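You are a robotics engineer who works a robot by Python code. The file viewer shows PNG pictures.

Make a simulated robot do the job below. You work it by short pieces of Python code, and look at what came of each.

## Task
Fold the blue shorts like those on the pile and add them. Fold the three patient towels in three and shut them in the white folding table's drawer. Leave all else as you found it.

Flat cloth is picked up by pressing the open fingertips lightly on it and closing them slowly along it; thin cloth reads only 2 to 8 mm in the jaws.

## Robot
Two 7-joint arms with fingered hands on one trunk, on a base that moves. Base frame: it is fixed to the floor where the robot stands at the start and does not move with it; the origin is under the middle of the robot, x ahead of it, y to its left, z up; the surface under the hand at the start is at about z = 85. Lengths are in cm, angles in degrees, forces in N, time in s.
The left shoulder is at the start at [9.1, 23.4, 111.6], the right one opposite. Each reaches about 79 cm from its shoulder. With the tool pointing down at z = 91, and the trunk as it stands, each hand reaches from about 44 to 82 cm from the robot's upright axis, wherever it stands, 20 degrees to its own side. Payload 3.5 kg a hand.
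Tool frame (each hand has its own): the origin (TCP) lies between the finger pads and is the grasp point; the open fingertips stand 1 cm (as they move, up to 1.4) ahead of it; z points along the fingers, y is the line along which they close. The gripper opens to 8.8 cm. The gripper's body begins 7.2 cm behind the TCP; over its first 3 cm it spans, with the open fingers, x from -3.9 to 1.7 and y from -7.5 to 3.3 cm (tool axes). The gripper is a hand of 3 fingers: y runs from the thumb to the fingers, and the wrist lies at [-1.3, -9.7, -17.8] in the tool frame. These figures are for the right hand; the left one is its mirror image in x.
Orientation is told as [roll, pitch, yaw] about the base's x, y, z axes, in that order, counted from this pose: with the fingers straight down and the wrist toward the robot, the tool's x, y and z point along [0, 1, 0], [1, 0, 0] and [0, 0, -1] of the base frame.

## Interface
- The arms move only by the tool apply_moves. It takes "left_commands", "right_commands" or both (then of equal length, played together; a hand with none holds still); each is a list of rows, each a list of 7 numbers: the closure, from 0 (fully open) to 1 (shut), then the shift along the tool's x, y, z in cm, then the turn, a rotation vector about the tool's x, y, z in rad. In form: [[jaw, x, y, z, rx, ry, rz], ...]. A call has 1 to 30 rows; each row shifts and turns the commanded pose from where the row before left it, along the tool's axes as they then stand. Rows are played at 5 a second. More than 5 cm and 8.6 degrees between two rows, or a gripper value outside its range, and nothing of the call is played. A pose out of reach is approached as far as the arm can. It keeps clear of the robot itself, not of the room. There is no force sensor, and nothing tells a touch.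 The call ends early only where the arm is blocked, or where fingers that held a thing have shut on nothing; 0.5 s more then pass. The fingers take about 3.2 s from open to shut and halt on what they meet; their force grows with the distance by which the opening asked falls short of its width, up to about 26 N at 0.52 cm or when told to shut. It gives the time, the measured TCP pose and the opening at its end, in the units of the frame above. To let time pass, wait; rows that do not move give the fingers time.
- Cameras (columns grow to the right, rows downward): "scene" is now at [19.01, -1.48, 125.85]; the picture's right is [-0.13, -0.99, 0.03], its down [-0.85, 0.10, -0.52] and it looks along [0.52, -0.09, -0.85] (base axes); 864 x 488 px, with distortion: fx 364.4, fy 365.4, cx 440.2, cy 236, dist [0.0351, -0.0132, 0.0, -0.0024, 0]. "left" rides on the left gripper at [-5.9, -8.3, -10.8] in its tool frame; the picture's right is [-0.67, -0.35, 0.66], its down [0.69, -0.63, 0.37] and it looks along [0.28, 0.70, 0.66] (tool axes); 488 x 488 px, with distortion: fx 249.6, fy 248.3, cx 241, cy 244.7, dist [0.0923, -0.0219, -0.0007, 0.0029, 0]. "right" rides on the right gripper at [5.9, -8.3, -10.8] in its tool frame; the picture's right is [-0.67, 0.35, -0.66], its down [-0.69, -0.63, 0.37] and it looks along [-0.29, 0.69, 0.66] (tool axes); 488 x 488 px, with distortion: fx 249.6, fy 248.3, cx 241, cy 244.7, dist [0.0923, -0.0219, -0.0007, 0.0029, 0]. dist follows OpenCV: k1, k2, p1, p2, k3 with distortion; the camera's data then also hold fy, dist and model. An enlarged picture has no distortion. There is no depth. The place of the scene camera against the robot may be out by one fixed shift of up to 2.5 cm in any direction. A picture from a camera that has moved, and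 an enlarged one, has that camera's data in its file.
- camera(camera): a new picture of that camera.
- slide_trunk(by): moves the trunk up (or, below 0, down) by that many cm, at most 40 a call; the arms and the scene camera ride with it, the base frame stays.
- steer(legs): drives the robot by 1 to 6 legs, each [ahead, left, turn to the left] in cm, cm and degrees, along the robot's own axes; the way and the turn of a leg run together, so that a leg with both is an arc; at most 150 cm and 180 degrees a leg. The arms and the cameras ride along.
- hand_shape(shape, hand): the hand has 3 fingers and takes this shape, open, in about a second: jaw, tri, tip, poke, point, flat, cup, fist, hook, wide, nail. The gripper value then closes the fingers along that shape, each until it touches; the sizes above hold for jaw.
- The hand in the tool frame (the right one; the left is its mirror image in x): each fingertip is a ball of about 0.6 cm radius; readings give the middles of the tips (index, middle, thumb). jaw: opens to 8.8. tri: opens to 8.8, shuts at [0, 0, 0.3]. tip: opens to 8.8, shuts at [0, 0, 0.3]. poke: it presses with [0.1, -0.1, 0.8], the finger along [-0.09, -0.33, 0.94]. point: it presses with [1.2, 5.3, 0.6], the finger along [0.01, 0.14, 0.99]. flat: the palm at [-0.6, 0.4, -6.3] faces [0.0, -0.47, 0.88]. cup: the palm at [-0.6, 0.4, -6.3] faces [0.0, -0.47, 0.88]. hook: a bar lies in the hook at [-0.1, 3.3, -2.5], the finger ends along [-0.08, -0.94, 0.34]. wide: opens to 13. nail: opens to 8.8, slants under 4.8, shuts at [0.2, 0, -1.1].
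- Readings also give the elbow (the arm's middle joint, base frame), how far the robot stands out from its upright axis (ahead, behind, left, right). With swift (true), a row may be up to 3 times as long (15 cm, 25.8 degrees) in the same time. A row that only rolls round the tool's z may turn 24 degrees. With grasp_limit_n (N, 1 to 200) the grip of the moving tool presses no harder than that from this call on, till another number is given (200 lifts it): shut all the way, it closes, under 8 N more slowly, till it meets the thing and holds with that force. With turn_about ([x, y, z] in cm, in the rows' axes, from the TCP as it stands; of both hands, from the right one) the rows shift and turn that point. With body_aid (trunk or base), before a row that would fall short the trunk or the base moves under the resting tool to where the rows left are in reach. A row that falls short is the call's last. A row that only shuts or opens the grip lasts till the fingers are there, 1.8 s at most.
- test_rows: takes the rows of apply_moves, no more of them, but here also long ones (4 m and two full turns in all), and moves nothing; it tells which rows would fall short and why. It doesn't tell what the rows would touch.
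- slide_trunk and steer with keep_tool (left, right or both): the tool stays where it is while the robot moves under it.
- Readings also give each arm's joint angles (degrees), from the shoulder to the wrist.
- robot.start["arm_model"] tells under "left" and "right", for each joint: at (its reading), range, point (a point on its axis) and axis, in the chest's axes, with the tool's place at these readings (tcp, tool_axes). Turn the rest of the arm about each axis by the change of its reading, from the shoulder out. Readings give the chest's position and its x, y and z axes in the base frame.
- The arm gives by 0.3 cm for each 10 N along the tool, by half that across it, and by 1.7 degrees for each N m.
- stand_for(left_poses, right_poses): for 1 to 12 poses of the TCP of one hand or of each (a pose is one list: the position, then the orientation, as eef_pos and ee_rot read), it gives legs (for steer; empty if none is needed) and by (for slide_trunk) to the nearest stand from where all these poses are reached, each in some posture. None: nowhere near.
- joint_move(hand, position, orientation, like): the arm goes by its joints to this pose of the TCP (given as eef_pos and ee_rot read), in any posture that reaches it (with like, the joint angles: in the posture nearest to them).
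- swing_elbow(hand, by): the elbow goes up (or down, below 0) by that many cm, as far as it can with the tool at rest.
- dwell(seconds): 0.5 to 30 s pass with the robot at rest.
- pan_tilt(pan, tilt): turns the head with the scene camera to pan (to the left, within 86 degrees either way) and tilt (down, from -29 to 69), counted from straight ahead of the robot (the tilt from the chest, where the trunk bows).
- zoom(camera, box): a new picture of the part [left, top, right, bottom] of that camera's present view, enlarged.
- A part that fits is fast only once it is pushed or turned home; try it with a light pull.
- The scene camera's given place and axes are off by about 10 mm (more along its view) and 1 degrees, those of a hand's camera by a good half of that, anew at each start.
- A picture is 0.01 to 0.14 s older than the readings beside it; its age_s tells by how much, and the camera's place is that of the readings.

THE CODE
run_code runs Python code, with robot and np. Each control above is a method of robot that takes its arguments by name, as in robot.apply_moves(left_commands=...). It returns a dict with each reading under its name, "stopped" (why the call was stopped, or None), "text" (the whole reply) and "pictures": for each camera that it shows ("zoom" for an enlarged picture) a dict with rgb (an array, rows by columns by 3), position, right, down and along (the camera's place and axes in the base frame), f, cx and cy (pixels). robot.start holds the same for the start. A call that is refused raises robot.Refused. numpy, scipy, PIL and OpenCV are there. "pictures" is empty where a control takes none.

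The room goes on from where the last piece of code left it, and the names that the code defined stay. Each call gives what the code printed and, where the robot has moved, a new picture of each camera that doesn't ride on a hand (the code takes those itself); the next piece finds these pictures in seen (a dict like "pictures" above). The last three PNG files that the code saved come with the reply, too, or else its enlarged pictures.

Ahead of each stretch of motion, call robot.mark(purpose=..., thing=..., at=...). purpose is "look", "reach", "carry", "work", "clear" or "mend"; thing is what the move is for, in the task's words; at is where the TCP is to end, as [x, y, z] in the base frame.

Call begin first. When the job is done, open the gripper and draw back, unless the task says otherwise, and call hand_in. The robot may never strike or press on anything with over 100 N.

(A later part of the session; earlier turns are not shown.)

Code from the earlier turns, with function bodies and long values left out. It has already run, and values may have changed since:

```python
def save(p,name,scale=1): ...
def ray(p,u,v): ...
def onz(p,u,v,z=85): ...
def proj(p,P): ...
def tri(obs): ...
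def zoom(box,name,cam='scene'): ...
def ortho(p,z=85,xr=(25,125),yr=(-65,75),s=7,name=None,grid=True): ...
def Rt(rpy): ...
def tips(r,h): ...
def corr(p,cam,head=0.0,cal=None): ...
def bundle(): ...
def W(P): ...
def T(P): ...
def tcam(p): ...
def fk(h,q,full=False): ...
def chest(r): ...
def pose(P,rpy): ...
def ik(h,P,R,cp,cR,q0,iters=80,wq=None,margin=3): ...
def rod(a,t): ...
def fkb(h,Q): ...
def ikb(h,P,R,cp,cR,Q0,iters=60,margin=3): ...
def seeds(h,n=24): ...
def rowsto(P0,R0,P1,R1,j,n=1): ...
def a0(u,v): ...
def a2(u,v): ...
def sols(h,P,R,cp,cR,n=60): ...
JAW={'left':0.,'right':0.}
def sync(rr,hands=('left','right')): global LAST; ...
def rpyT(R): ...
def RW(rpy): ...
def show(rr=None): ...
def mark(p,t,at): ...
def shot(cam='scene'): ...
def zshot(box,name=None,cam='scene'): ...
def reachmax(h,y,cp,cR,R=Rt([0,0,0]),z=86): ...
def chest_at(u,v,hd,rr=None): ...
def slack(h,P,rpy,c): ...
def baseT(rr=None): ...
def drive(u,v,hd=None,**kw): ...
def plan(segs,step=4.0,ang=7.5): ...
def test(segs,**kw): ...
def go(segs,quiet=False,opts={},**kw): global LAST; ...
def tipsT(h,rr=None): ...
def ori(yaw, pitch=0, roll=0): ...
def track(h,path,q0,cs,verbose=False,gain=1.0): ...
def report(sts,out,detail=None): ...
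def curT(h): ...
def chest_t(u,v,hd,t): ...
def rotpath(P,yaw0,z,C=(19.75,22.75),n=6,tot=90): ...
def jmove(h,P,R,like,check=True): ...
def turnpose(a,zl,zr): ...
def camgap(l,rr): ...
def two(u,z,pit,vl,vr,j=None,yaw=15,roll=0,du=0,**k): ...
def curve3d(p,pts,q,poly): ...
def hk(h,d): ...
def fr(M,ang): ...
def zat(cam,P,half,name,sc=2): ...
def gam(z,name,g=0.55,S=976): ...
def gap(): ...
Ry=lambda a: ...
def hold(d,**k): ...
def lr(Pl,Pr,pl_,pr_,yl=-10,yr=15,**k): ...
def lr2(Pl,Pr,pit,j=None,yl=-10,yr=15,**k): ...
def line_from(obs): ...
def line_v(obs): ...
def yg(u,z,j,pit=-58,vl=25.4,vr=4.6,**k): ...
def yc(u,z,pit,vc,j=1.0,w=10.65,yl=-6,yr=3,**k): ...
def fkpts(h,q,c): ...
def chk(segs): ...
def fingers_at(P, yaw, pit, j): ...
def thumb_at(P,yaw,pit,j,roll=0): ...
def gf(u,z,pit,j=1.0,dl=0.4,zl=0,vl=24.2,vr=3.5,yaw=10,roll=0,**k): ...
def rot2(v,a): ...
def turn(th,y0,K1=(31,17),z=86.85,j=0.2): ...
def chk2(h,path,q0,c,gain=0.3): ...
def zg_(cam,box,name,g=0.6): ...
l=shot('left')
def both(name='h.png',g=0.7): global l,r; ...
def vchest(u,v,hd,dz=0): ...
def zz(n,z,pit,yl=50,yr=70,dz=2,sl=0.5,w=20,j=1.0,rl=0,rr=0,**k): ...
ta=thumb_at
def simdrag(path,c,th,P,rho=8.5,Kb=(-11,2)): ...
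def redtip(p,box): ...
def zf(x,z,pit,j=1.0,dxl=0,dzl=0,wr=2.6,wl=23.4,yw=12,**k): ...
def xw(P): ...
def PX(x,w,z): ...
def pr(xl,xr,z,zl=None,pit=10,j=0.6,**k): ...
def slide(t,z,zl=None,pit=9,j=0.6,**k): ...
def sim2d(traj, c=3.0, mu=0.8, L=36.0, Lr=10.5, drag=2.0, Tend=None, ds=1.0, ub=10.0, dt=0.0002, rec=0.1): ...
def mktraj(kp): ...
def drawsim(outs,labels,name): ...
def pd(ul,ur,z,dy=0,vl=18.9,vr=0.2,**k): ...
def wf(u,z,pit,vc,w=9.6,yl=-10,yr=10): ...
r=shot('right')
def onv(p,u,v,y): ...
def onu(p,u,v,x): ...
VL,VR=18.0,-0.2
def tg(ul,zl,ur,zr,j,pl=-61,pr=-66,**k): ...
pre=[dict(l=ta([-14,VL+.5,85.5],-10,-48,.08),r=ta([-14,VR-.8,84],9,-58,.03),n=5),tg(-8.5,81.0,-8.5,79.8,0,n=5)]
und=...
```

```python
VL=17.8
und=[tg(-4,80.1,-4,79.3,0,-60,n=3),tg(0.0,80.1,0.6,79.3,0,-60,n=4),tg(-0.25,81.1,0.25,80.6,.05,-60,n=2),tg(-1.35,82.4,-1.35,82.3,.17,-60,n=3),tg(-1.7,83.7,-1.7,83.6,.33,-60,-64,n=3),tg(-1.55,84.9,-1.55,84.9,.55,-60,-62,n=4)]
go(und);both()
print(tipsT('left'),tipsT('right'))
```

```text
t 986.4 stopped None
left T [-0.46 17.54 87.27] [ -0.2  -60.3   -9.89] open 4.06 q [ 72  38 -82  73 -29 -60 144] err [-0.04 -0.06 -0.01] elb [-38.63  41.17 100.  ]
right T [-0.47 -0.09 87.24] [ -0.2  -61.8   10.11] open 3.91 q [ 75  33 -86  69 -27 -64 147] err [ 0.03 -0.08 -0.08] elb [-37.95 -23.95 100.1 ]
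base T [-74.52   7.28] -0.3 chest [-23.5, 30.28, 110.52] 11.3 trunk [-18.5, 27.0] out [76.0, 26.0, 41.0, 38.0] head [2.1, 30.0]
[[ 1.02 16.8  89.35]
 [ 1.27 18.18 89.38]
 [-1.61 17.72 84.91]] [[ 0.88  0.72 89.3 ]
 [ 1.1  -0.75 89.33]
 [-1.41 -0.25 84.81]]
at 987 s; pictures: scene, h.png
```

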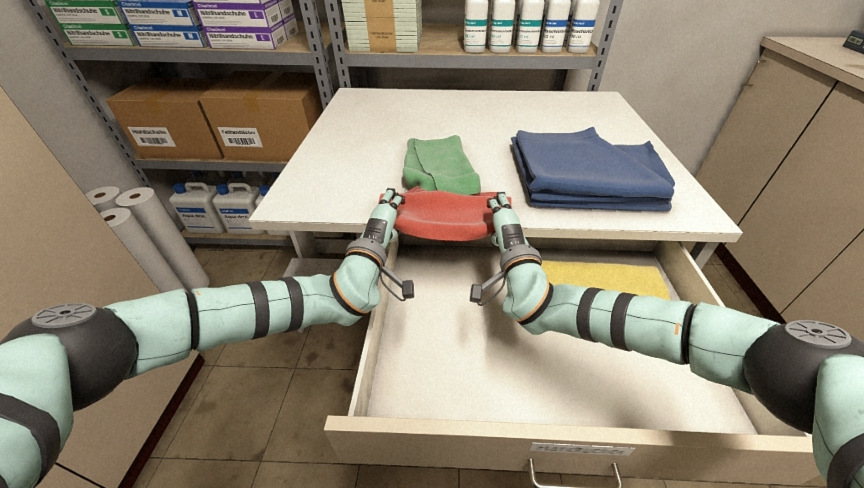

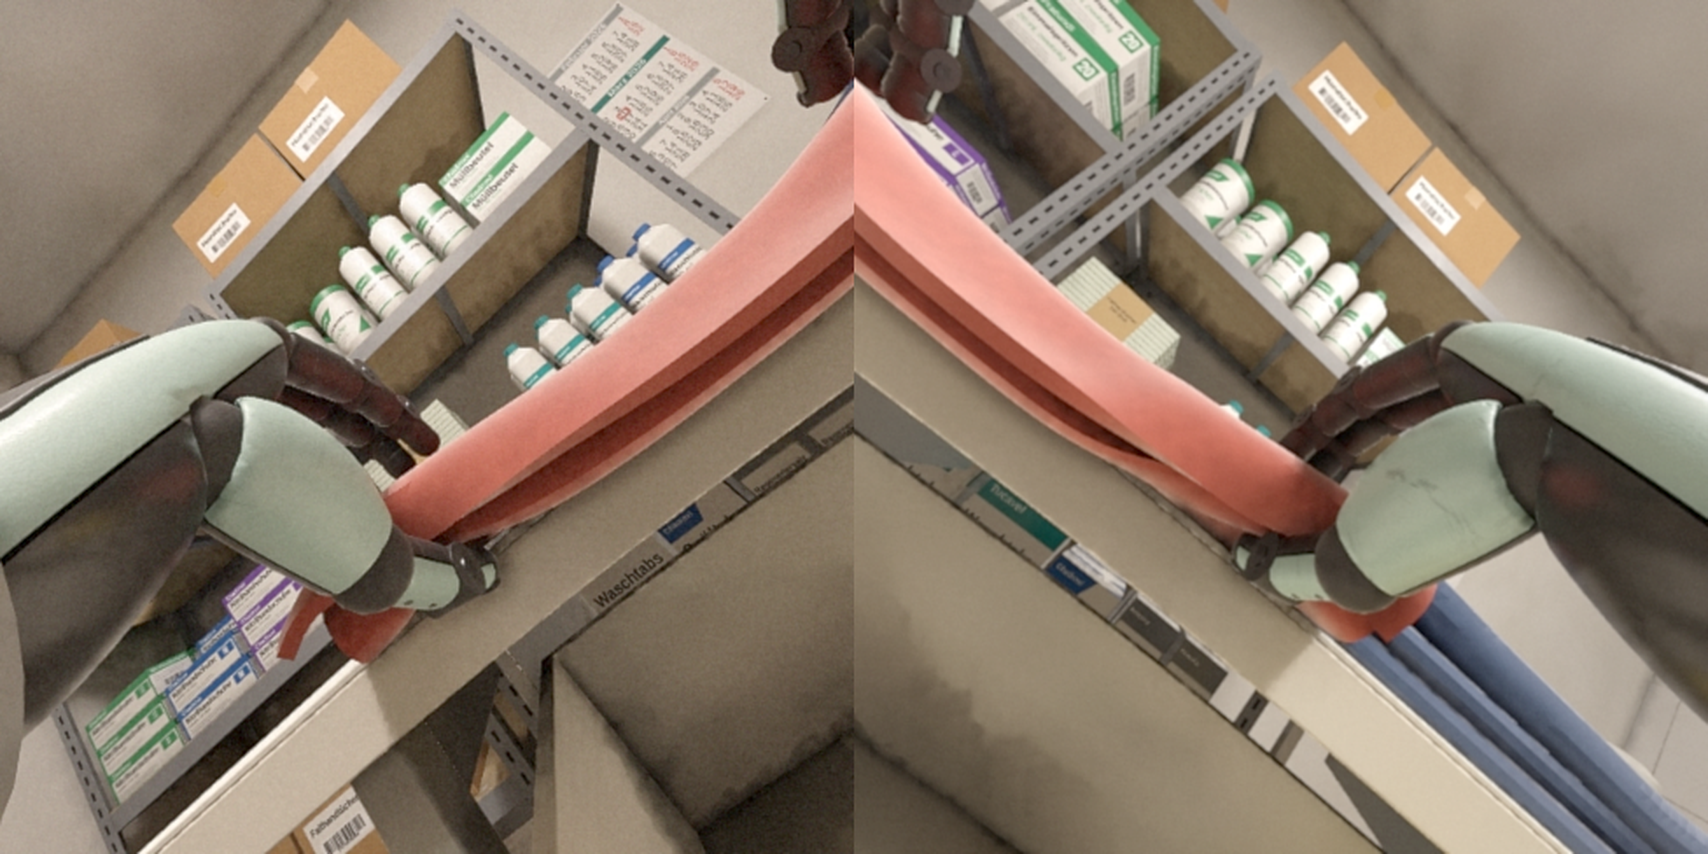

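```python
a=zg_('left',[150,220,330,400],'a.png',0.6);b=zg_('right',[160,210,340,390],'b.png',0.6);s2=zg_('scene',[360,160,530,256],'c.png',0.8)
```

```text
at 987 s; pictures: a.png, b.png, c.png
```

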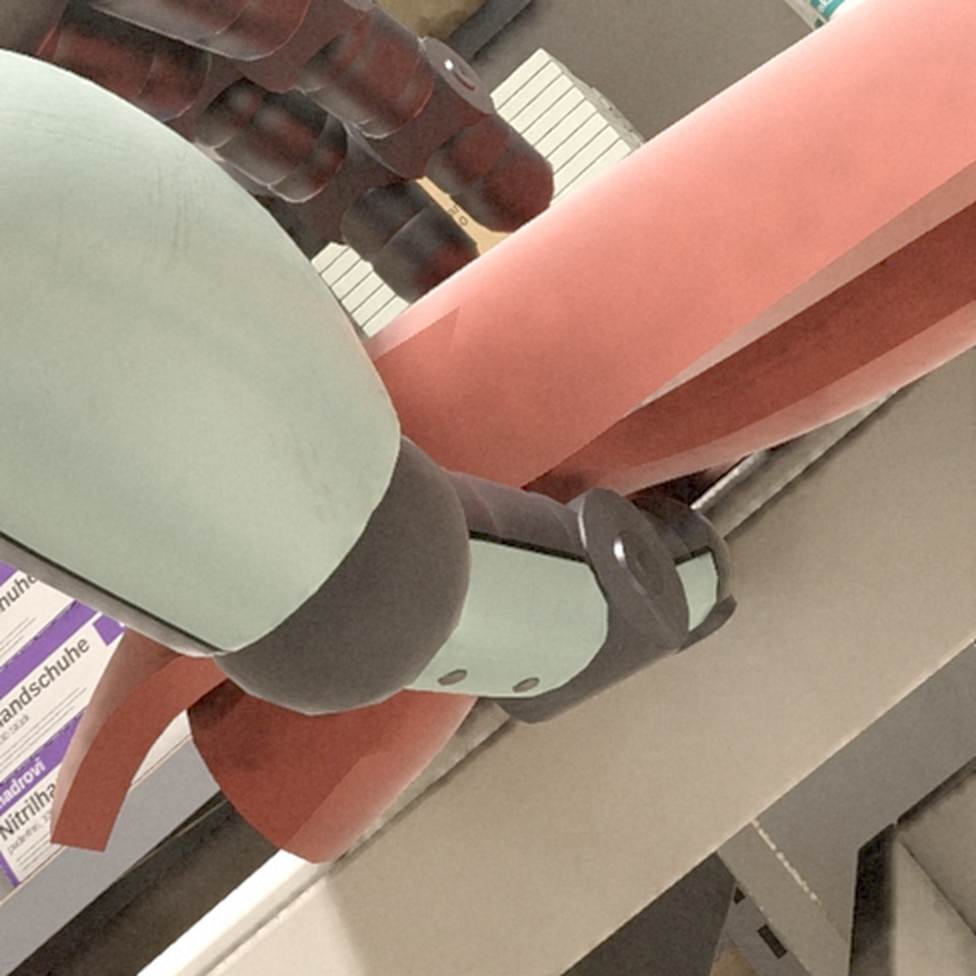

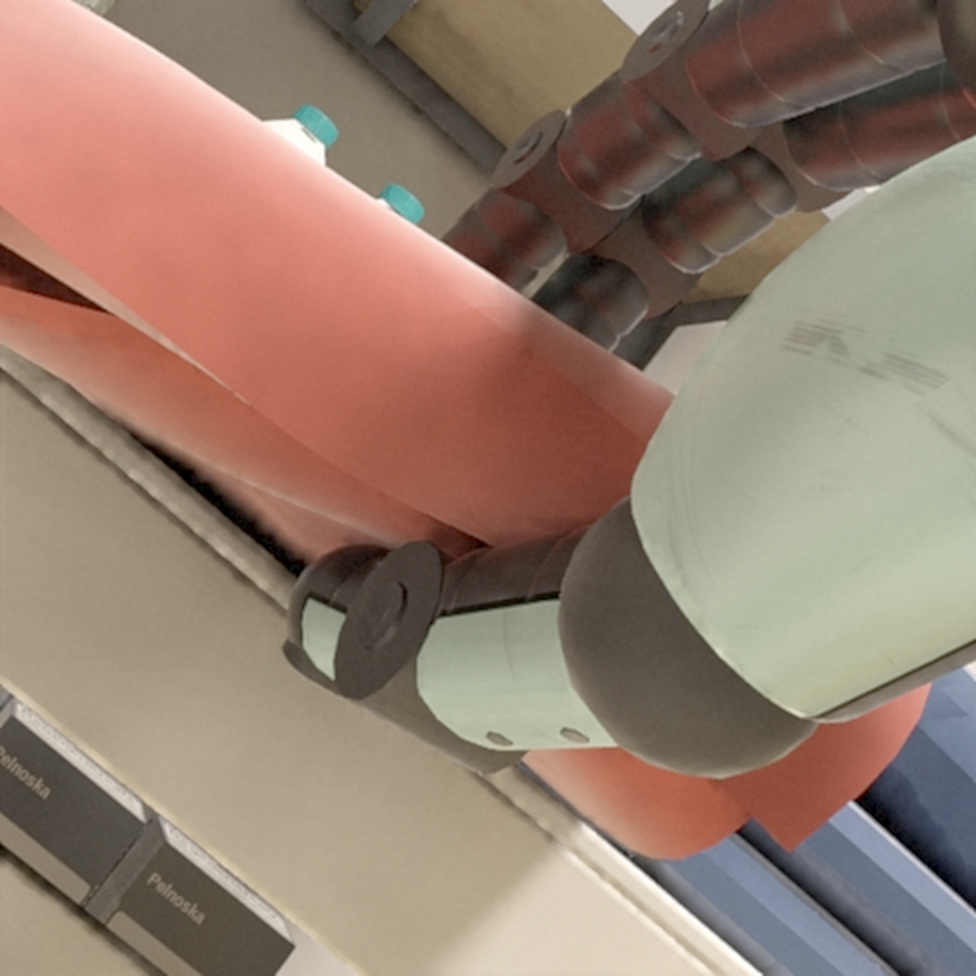

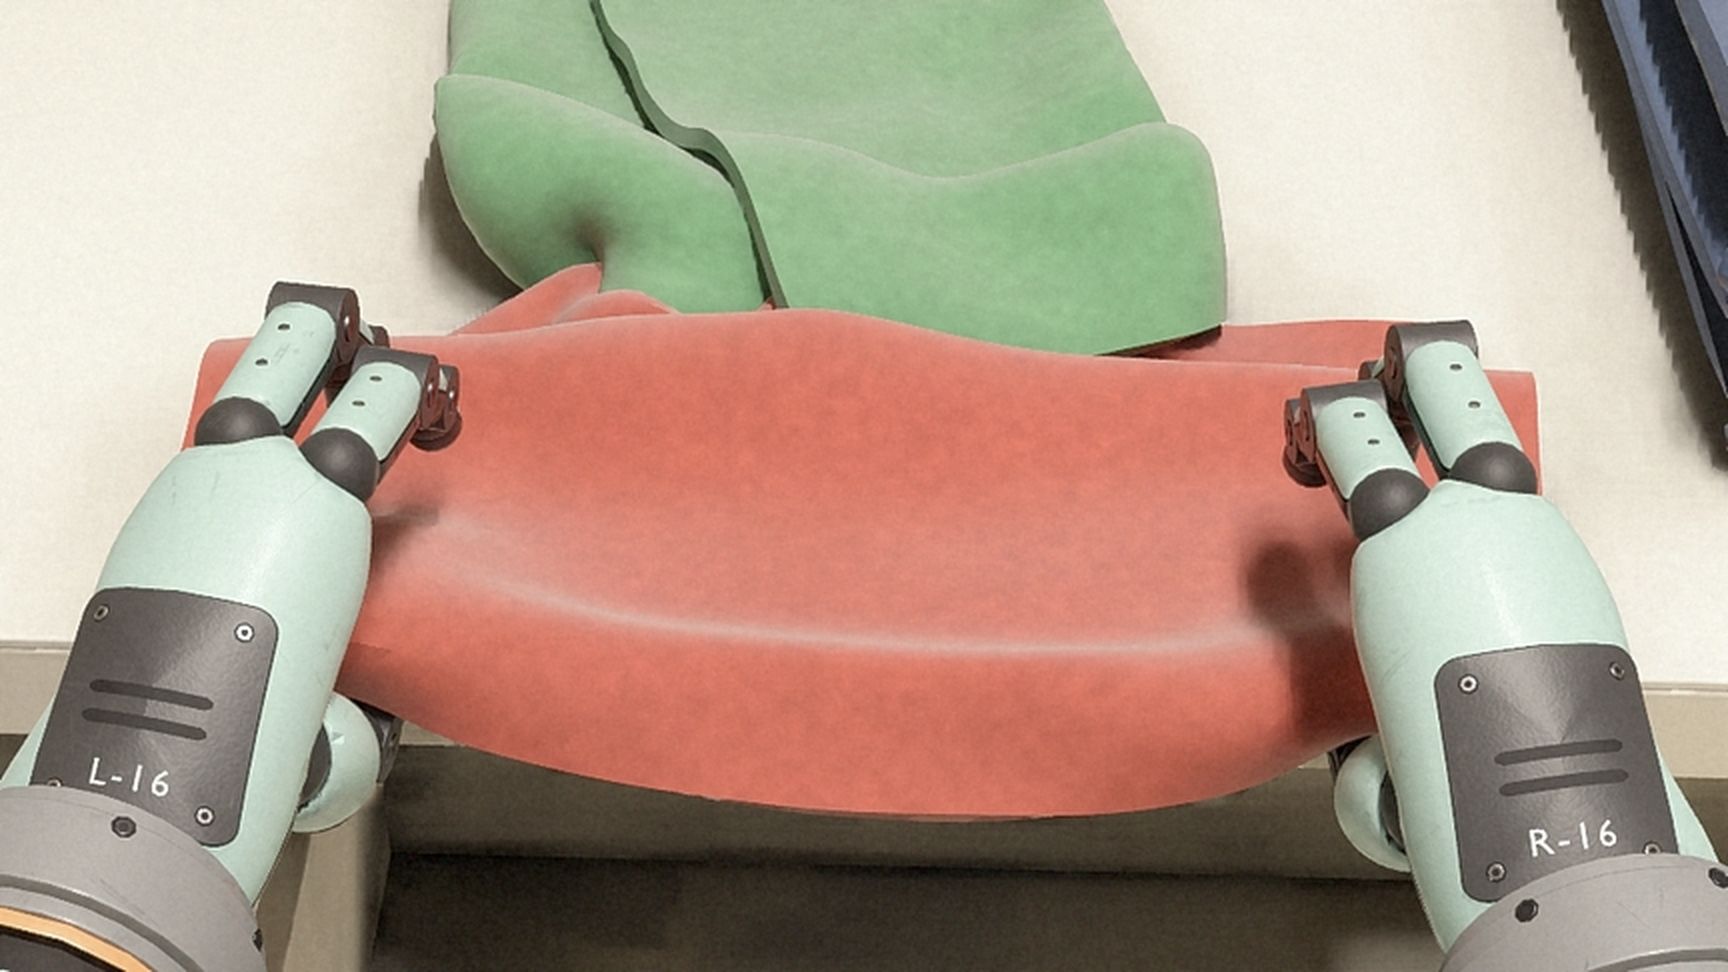

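```python
cl=[tg(-1.8,85.45,-1.8,85.45,.72,-59,-60,n=3),tg(-2.0,85.8,-2.0,85.8,.85,-58,-58,n=3)]
go(cl,quiet=True,opts=dict(grasp_limit_n=12))
go([dict(l=(None,None,1.0),r=(None,None,1.0),n=1)],opts=dict(grasp_limit_n=12));both()
print(tipsT('left'),tipsT('right'))
```

```text
t 989.3 stopped None
left T [-1.46 17.69 86.99] [ -0.   -58.2   -9.99] open 0.84 q [ 72  40 -82  77 -26 -61 141] err [ 0.01 -0.02 -0.06] elb [-38.89  42.04 100.3 ]
right T [-1.42 -0.13 86.95] [  0.   -57.9    9.81] open 1.02 q [ 76  35 -85  74 -22 -64 142] err [ 0.04 -0.02 -0.1 ] elb [-38.05 -25.02 100.7 ]
base T [-74.52   7.28] -0.3 chest [-23.49, 30.28, 110.52] 11.3 trunk [-18.5, 27.0] out [74.0, 26.0, 42.0, 39.0] head [2.1, 30.0]
[[-0.9  17.07 87.54]
 [-0.59 18.63 87.52]
 [-1.89 17.68 86.04]] [[-0.79  0.51 87.52]
 [-0.52 -0.9  87.55]
 [-1.76 -0.06 86.2 ]]
at 989 s; pictures: scene, h.png
```

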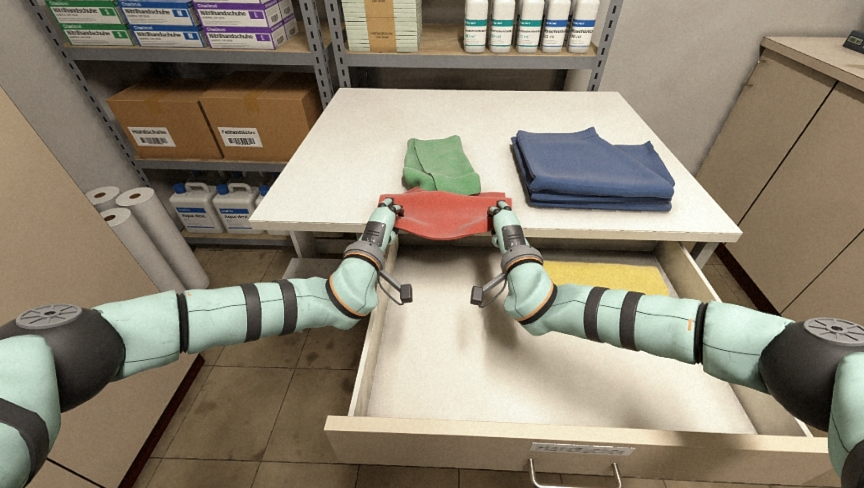

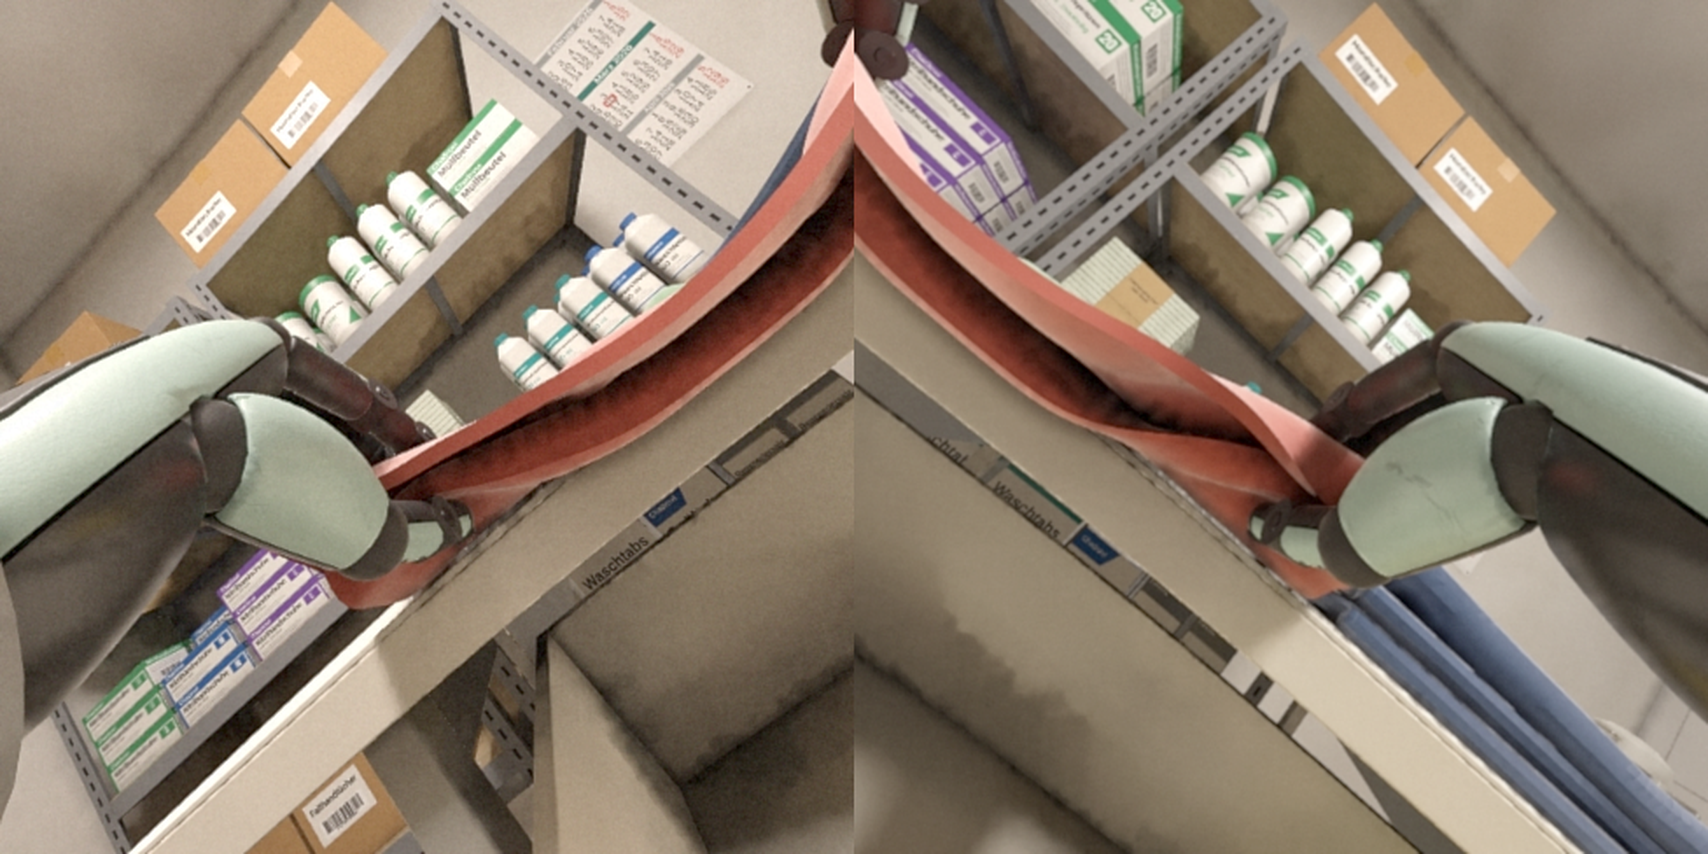

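```python
JAW['left']=JAW['right']=1.0
def wfs(u,z,pit,vc,n,w=9.15,yw=10,j=1.0): return dict(l=([u,vc+w,z],ori(-yw,pit),j),r=([u,vc-w,z],ori(yw,pit),j),n=n)
A=[wfs(-7.3,86.7,-56,8.6,5),wfs(-11,85,-48,5.6,5),wfs(-13.5,82,-39,4.0,4)]
B=[wfs(-16.5,78.5,-25,3.8,4),wfs(-21,75.8,-6,3.8,5),wfs(-27.3,74.7,10,3.8,6)]
print(test(A+B));chk(A+B);print([round(camgap(s['l'],s['r']),1) for s in A+B])
for s in A+B: print('cam',(np.array(s['l'][0])+s['l'][1]@[-5.9,-8.3,-10.8]).round(1),'body',(np.array(s['l'][0])+s['l'][1]@[0,-7.5,-7.2]).round(1))
cs=[2.3,2.3,2.7,2.7,3.2,3.2];ms=[.5,.9,.5,.9,.5,.9];outs=[];lab=[]
for nm,k in (('n',1),('slow',1.6)):
    kp=[(0,-1.5,85.7,0),(.2,-1.5,86.5,-25),(.9,-7.3,86.7,-34),(1.7,-11,85,-42),(2.4,-13.5,82,-51),(2.4+.8*k,-16.5,78.5,-65),(2.4+1.8*k,-21,75.8,-84),(2.4+3*k,-27.3,74.7,-100)]
    outs.append(sim2d(mktraj(kp),cs,ms,L=37,Lr=10,ub=9,Tend=kp[-1][0]+.5));lab.append([f'{nm} c{c} mu{m}' for c,m in zip(cs,ms)])
drawsim(outs,lab,'sim.png')
```

```text
29 rows: every row is in reach
True
l [-1.5 17.7 87. ] e0.0 m31 elb [-39.  42. 100.] wr [-21.  22.  88.]
l [-7.3 17.8 86.7] e0.0 m34 elb [-41.  45.  99.] wr [-27.  22.  89.]
l [-11.   14.8  85. ] e0.0 m41 elb [-41.  45.  99.] wr [-30.  19.  90.]
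l [-13.5  13.2  82. ] e0.0 m42 elb [-41.  44.  98.] wr [-32.  18.  90.]
l [-16.5  13.   78.5] e0.0 m40 elb [-40.  44.  98.] wr [-32.  17.  91.]
l [-21.   13.   75.8] e0.0 m38 elb [-40.  43.  99.] wr [-32.  16.  92.]
l [-27.3  13.   74.7] e0.0 m35 elb [-39.  43. 100.] wr [-33.  15.  94.]
r [-1.5 -0.1 87. ] e0.0 m30 elb [-38. -25. 100.] wr [-21.  -5.  88.]
r [-7.3 -0.6 86.7] e0.0 m32 elb [-40. -29. 100.] wr [-27.  -5.  89.]
r [-11.   -3.6  85. ] e0.0 m38 elb [-41. -32. 101.] wr [-30.  -8.  90.]
r [-13.5  -5.2  82. ] e0.0 m38 elb [-42. -34. 101.] wr [-32. -10.  90.]
r [-16.5  -5.4  78.5] e0.0 m35 elb [-42. -34. 102.] wr [-32.  -9.  91.]
r [-21.   -5.4  75.8] e0.0 m34 elb [-41. -33. 104.] wr [-32.  -9.  92.]
r [-27.3  -5.4  74.7] e0.0 m30 elb [-40. -33. 106.] wr [-33.  -8.  94.]
[np.float64(11.1), np.float64(11.1), np.float64(11.0), np.float64(10.6), np.float64(9.6), np.float64(8.5)]
cam [-21.7  14.3  85.9] body [-17.3  19.5  84.5]
cam [-25.4  11.3  86.1] body [-21.2  16.6  84.2]
cam [-27.6   9.6  85.2] body [-23.7  14.9  82.9]
cam [-29.4   9.2  84.8] body [-26.2  14.7  81.9]
cam [-31.3   8.8  85.7] body [-29.1  14.4  82.2]
cam [-34.5   8.2  86.8] body [-33.3  14.   83.1]
at 989 s; pictures: scene, sim.png
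```

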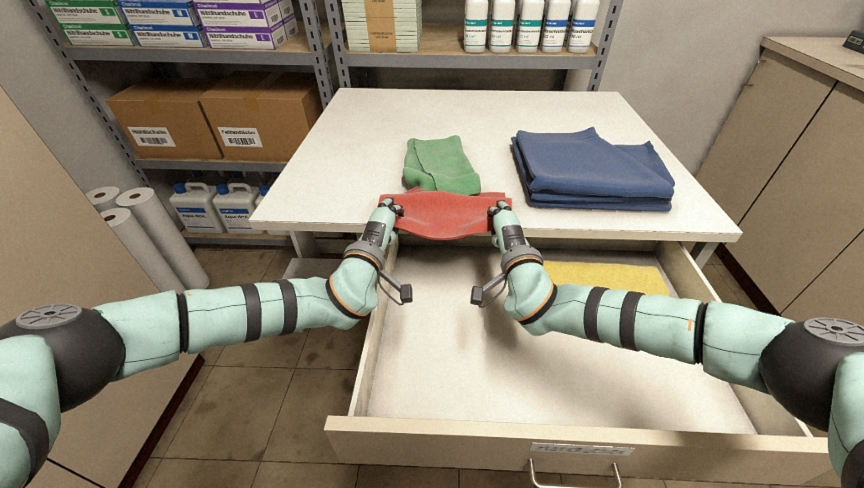

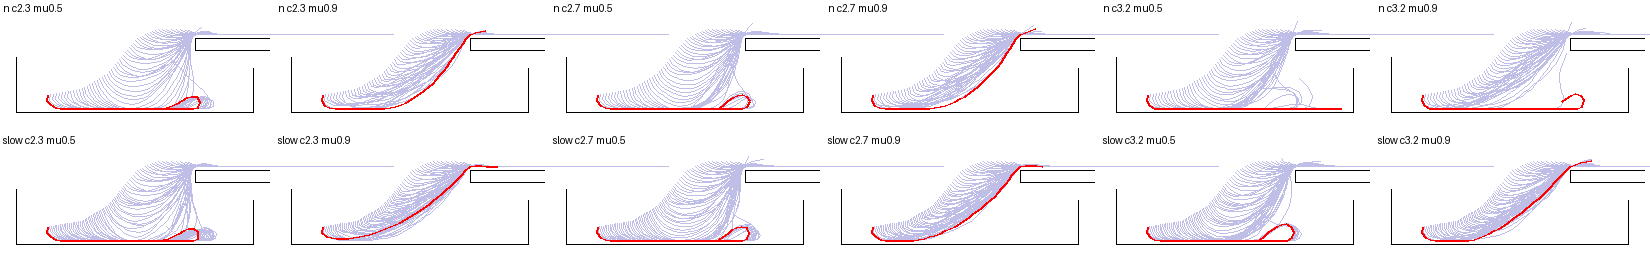

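```python
mark('carry','red and green patient towels',[-27.3,13,74.7]);go(A);both()
s2=zg_('scene',[330,150,580,291],'c.png',0.8)
```

```text
t 992.8 stopped None
left T [-13.53  13.18  81.93] [  0.1  -39.3   -9.79] open 0.81 q [ 67  42 -80 103   3 -78 123] err [-0.03  0.03 -0.07] elb [-40.43  43.66  98.6 ]
right T [-13.59  -5.19  81.97] [  0.2  -39.     9.71] open 0.78 q [ 71  53 -88 107   0 -72 130] err [-0.09 -0.04 -0.03] elb [-41.79 -33.68 102.4 ]
base T [-74.52   7.28] -0.3 chest [-23.55, 30.27, 110.46] 11.3 trunk [-18.5, 27.0] out [63.0, 26.0, 43.0, 48.0] head [2.1, 30.0]
at 994 s; pictures: scene, h.png, c.png
```

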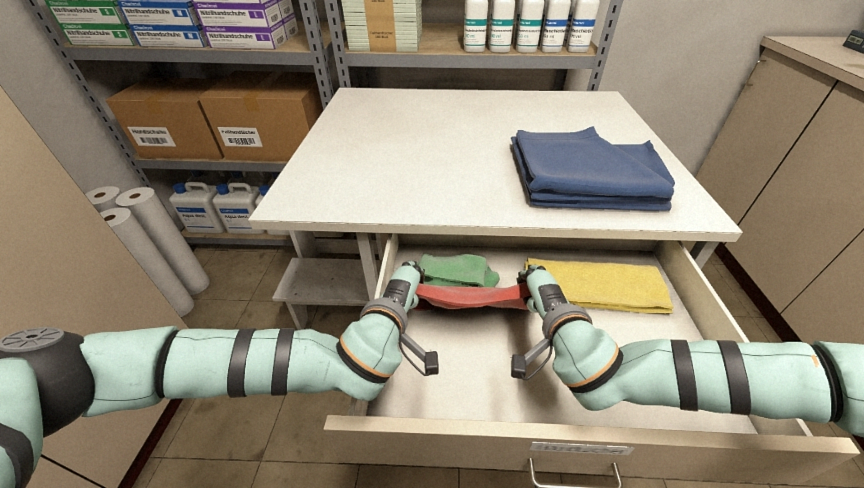

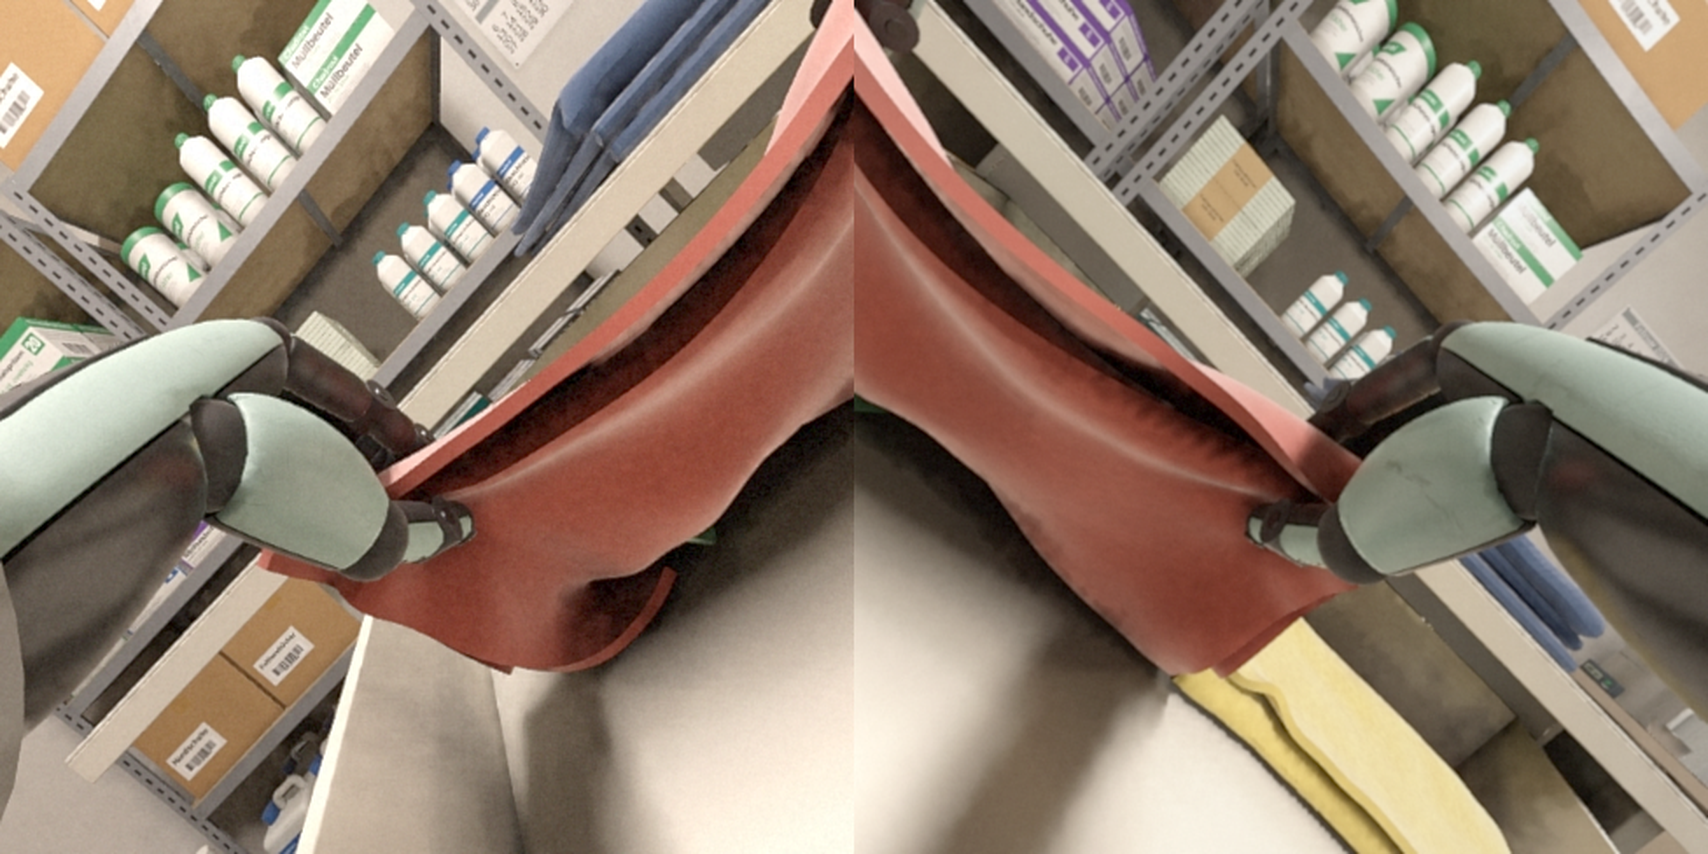

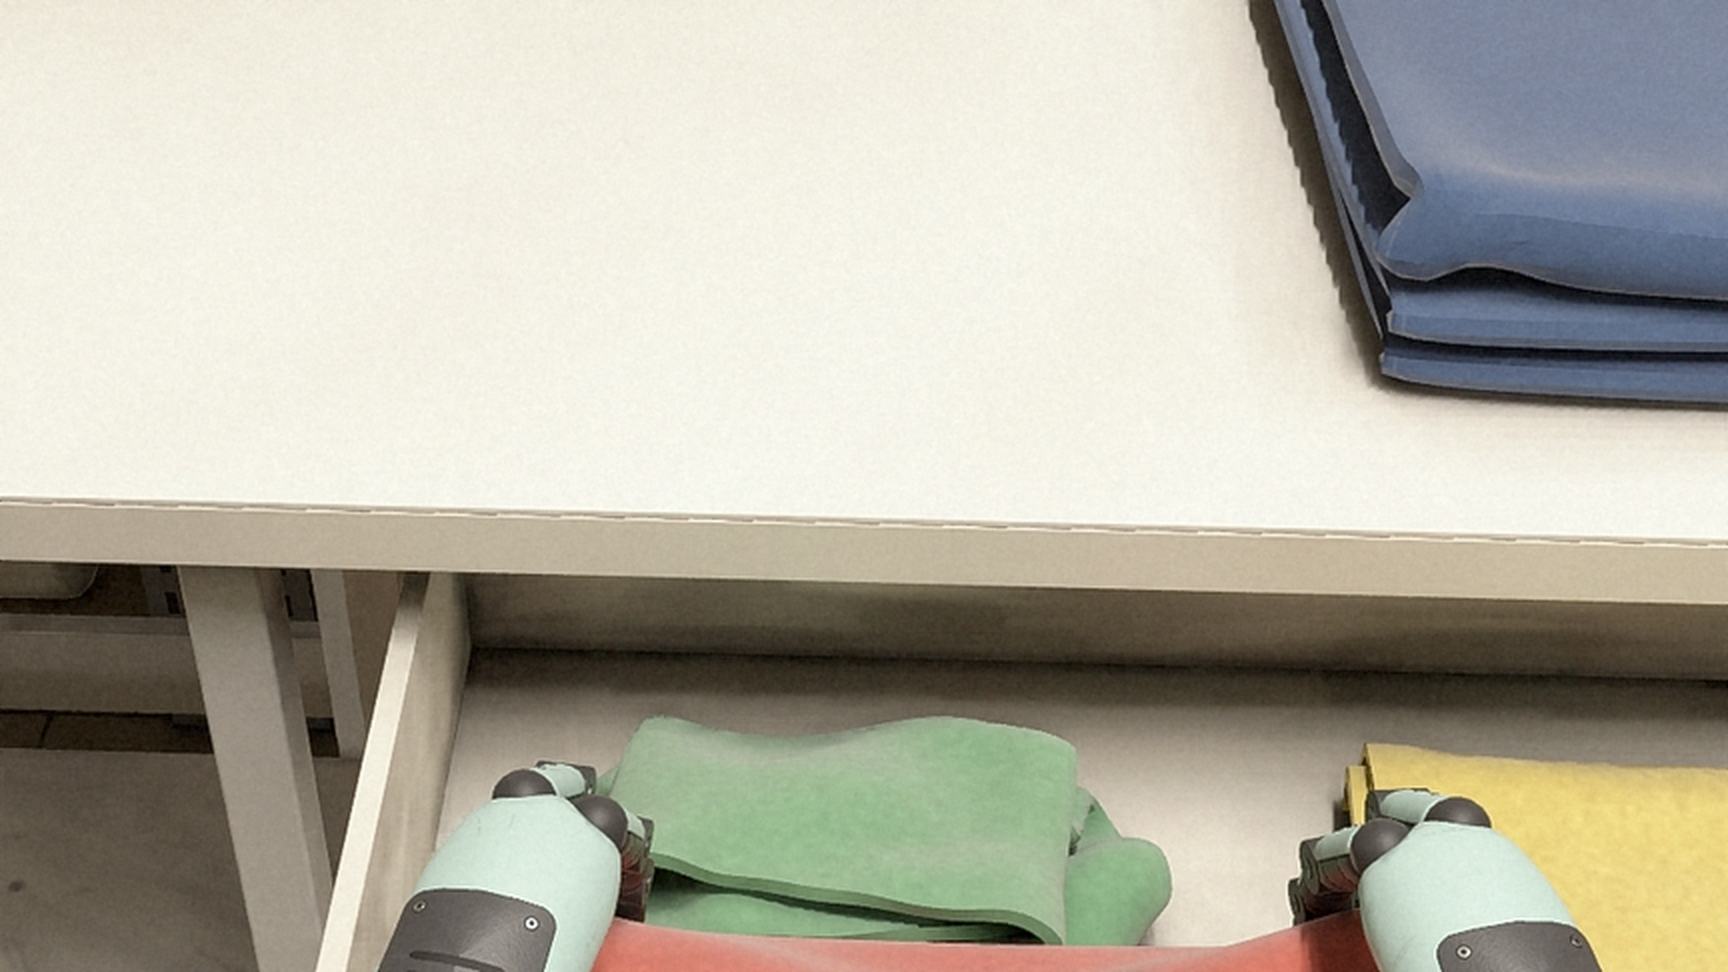

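```python
a=zg_('left',[240,230,460,450],'a.png',0.5);b=zg_('right',[0,190,260,450],'b.png',0.5);s2=zg_('scene',[395,240,545,324],'c.png',0.7)
print(onz(s2,700/2,200/2,76),l['position'],r['position'])
```

```text
[-0.23  6.63 76.  ] [-27.32  10.07  84.98] [-27.49  -1.62  84.71]
at 994 s; pictures: a.png, b.png, c.png
```

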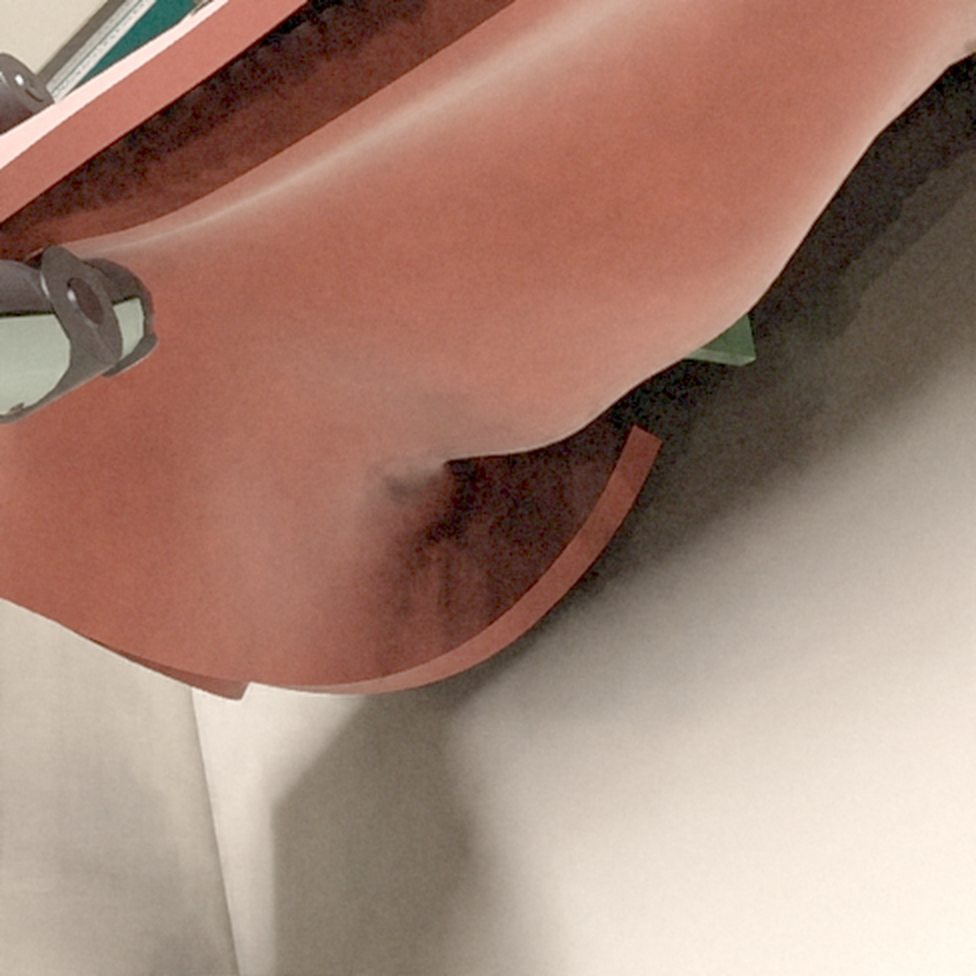

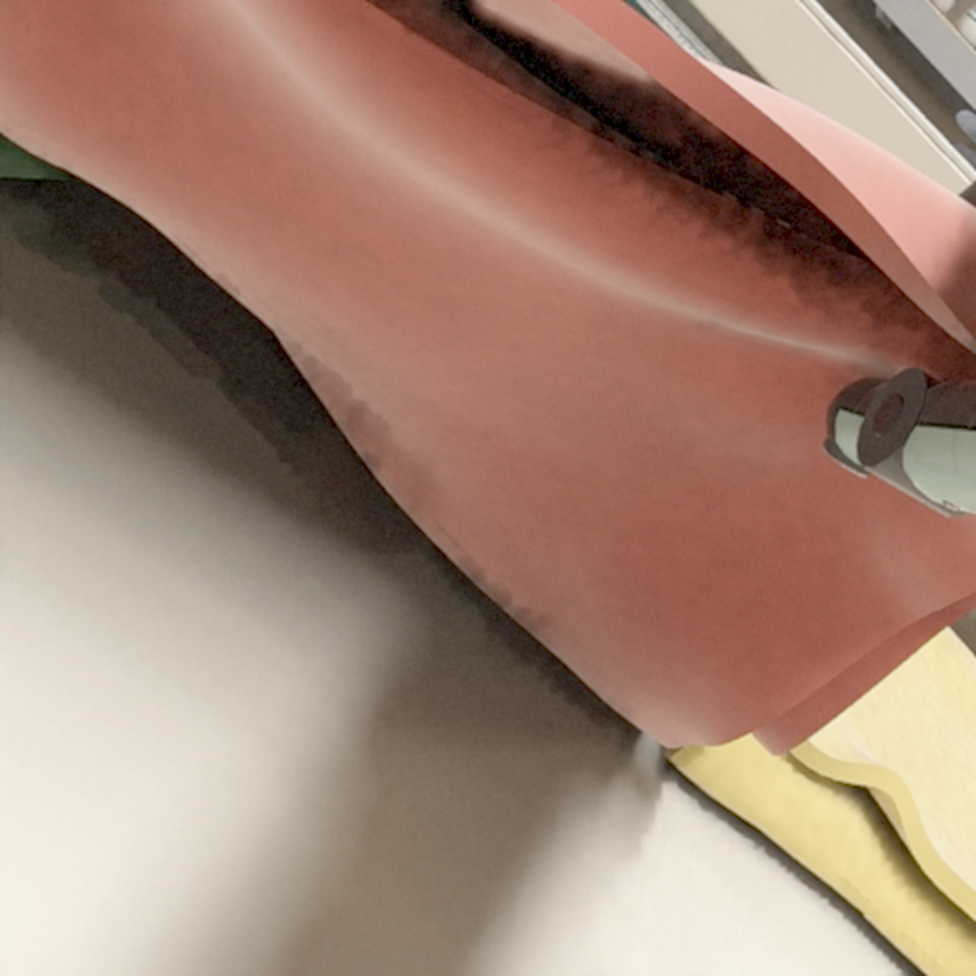

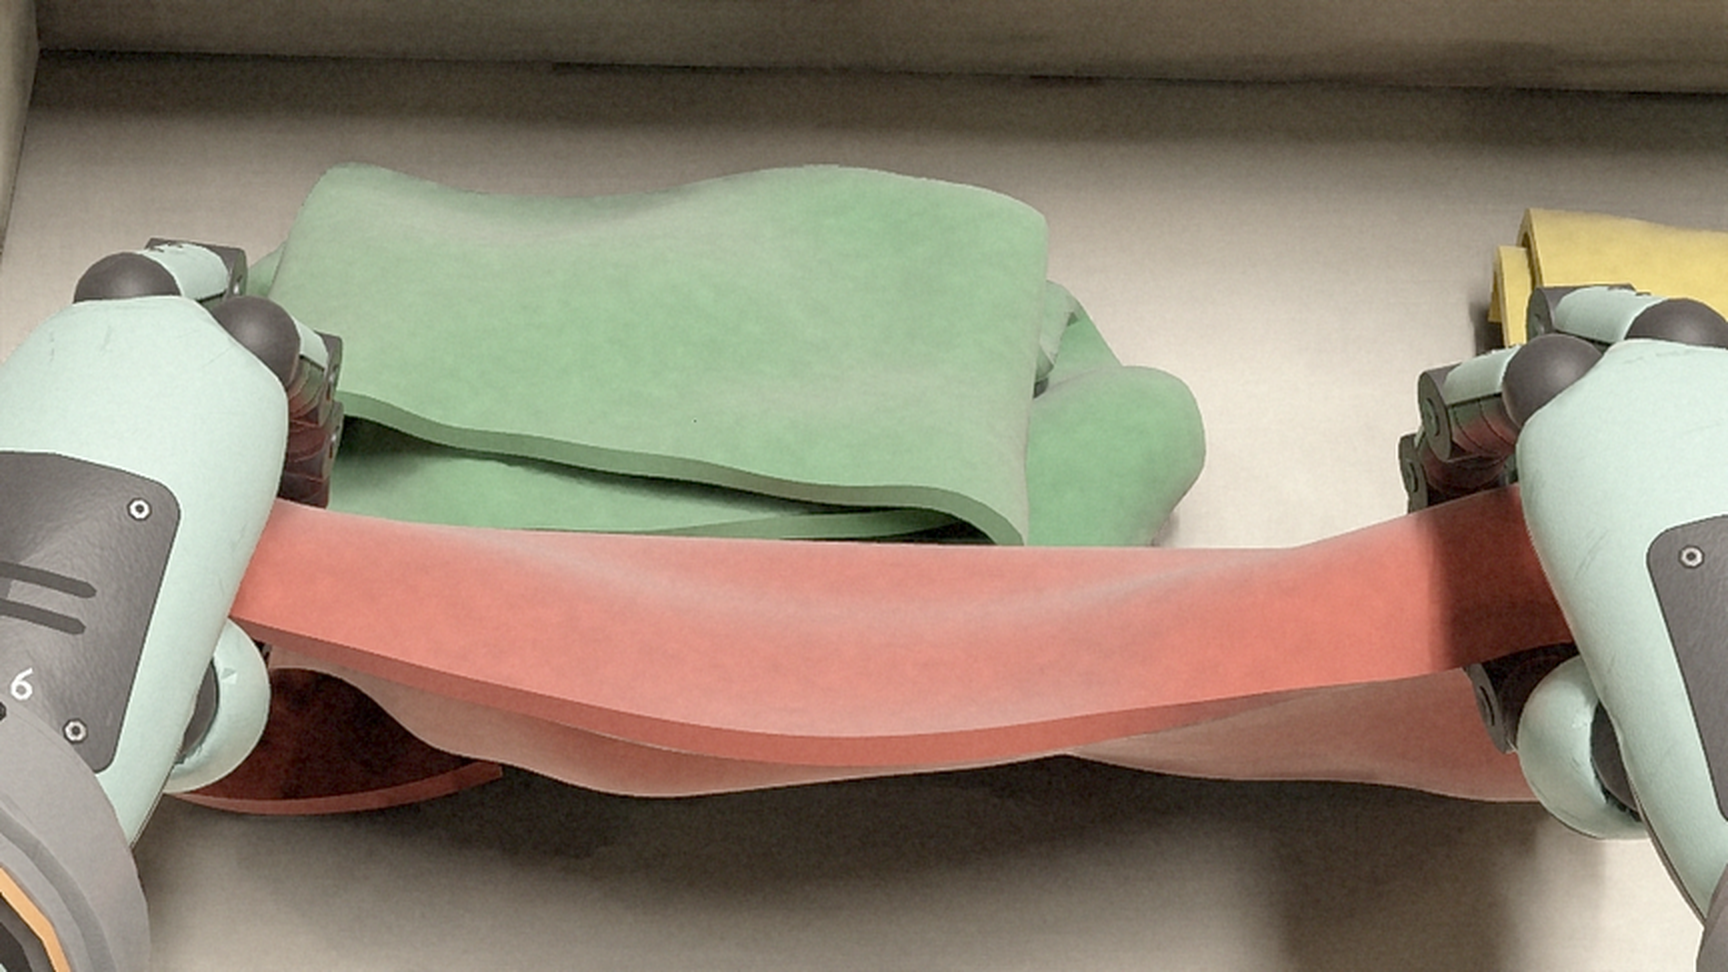

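```python
mark('mend','red patient towel',[-18,13.2,84.8])
S=[dict(l=([-18,13.2,85],ori(-10,-39),1.0),r=([-18,-5.2,84.2],ori(10,-39),1.0),n=6)]
go(S);both()
s2=zg_('scene',[370,230,590,354],'c.png',0.7)
```

```text
t 995.3 stopped None
left T [-17.95  13.22  84.93] [  0.1  -39.3   -9.79] open 0.81 q [ 65  46 -78 116   8 -88 122] err [ 0.05  0.02 -0.07] elb [-41.36  45.36  98.7 ]
right T [-17.99  -5.28  84.15] [  0.2  -39.     9.71] open 0.78 q [ 69  57 -86 119   4 -81 129] err [ 0.01 -0.08 -0.05] elb [-43.1  -35.55 103.  ]
base T [-74.52   7.28] -0.3 chest [-23.57, 30.26, 110.49] 11.3 trunk [-18.5, 27.0] out [58.0, 26.0, 44.0, 50.0] head [2.1, 30.0]
at 995 s; pictures: scene, h.png, c.png
```

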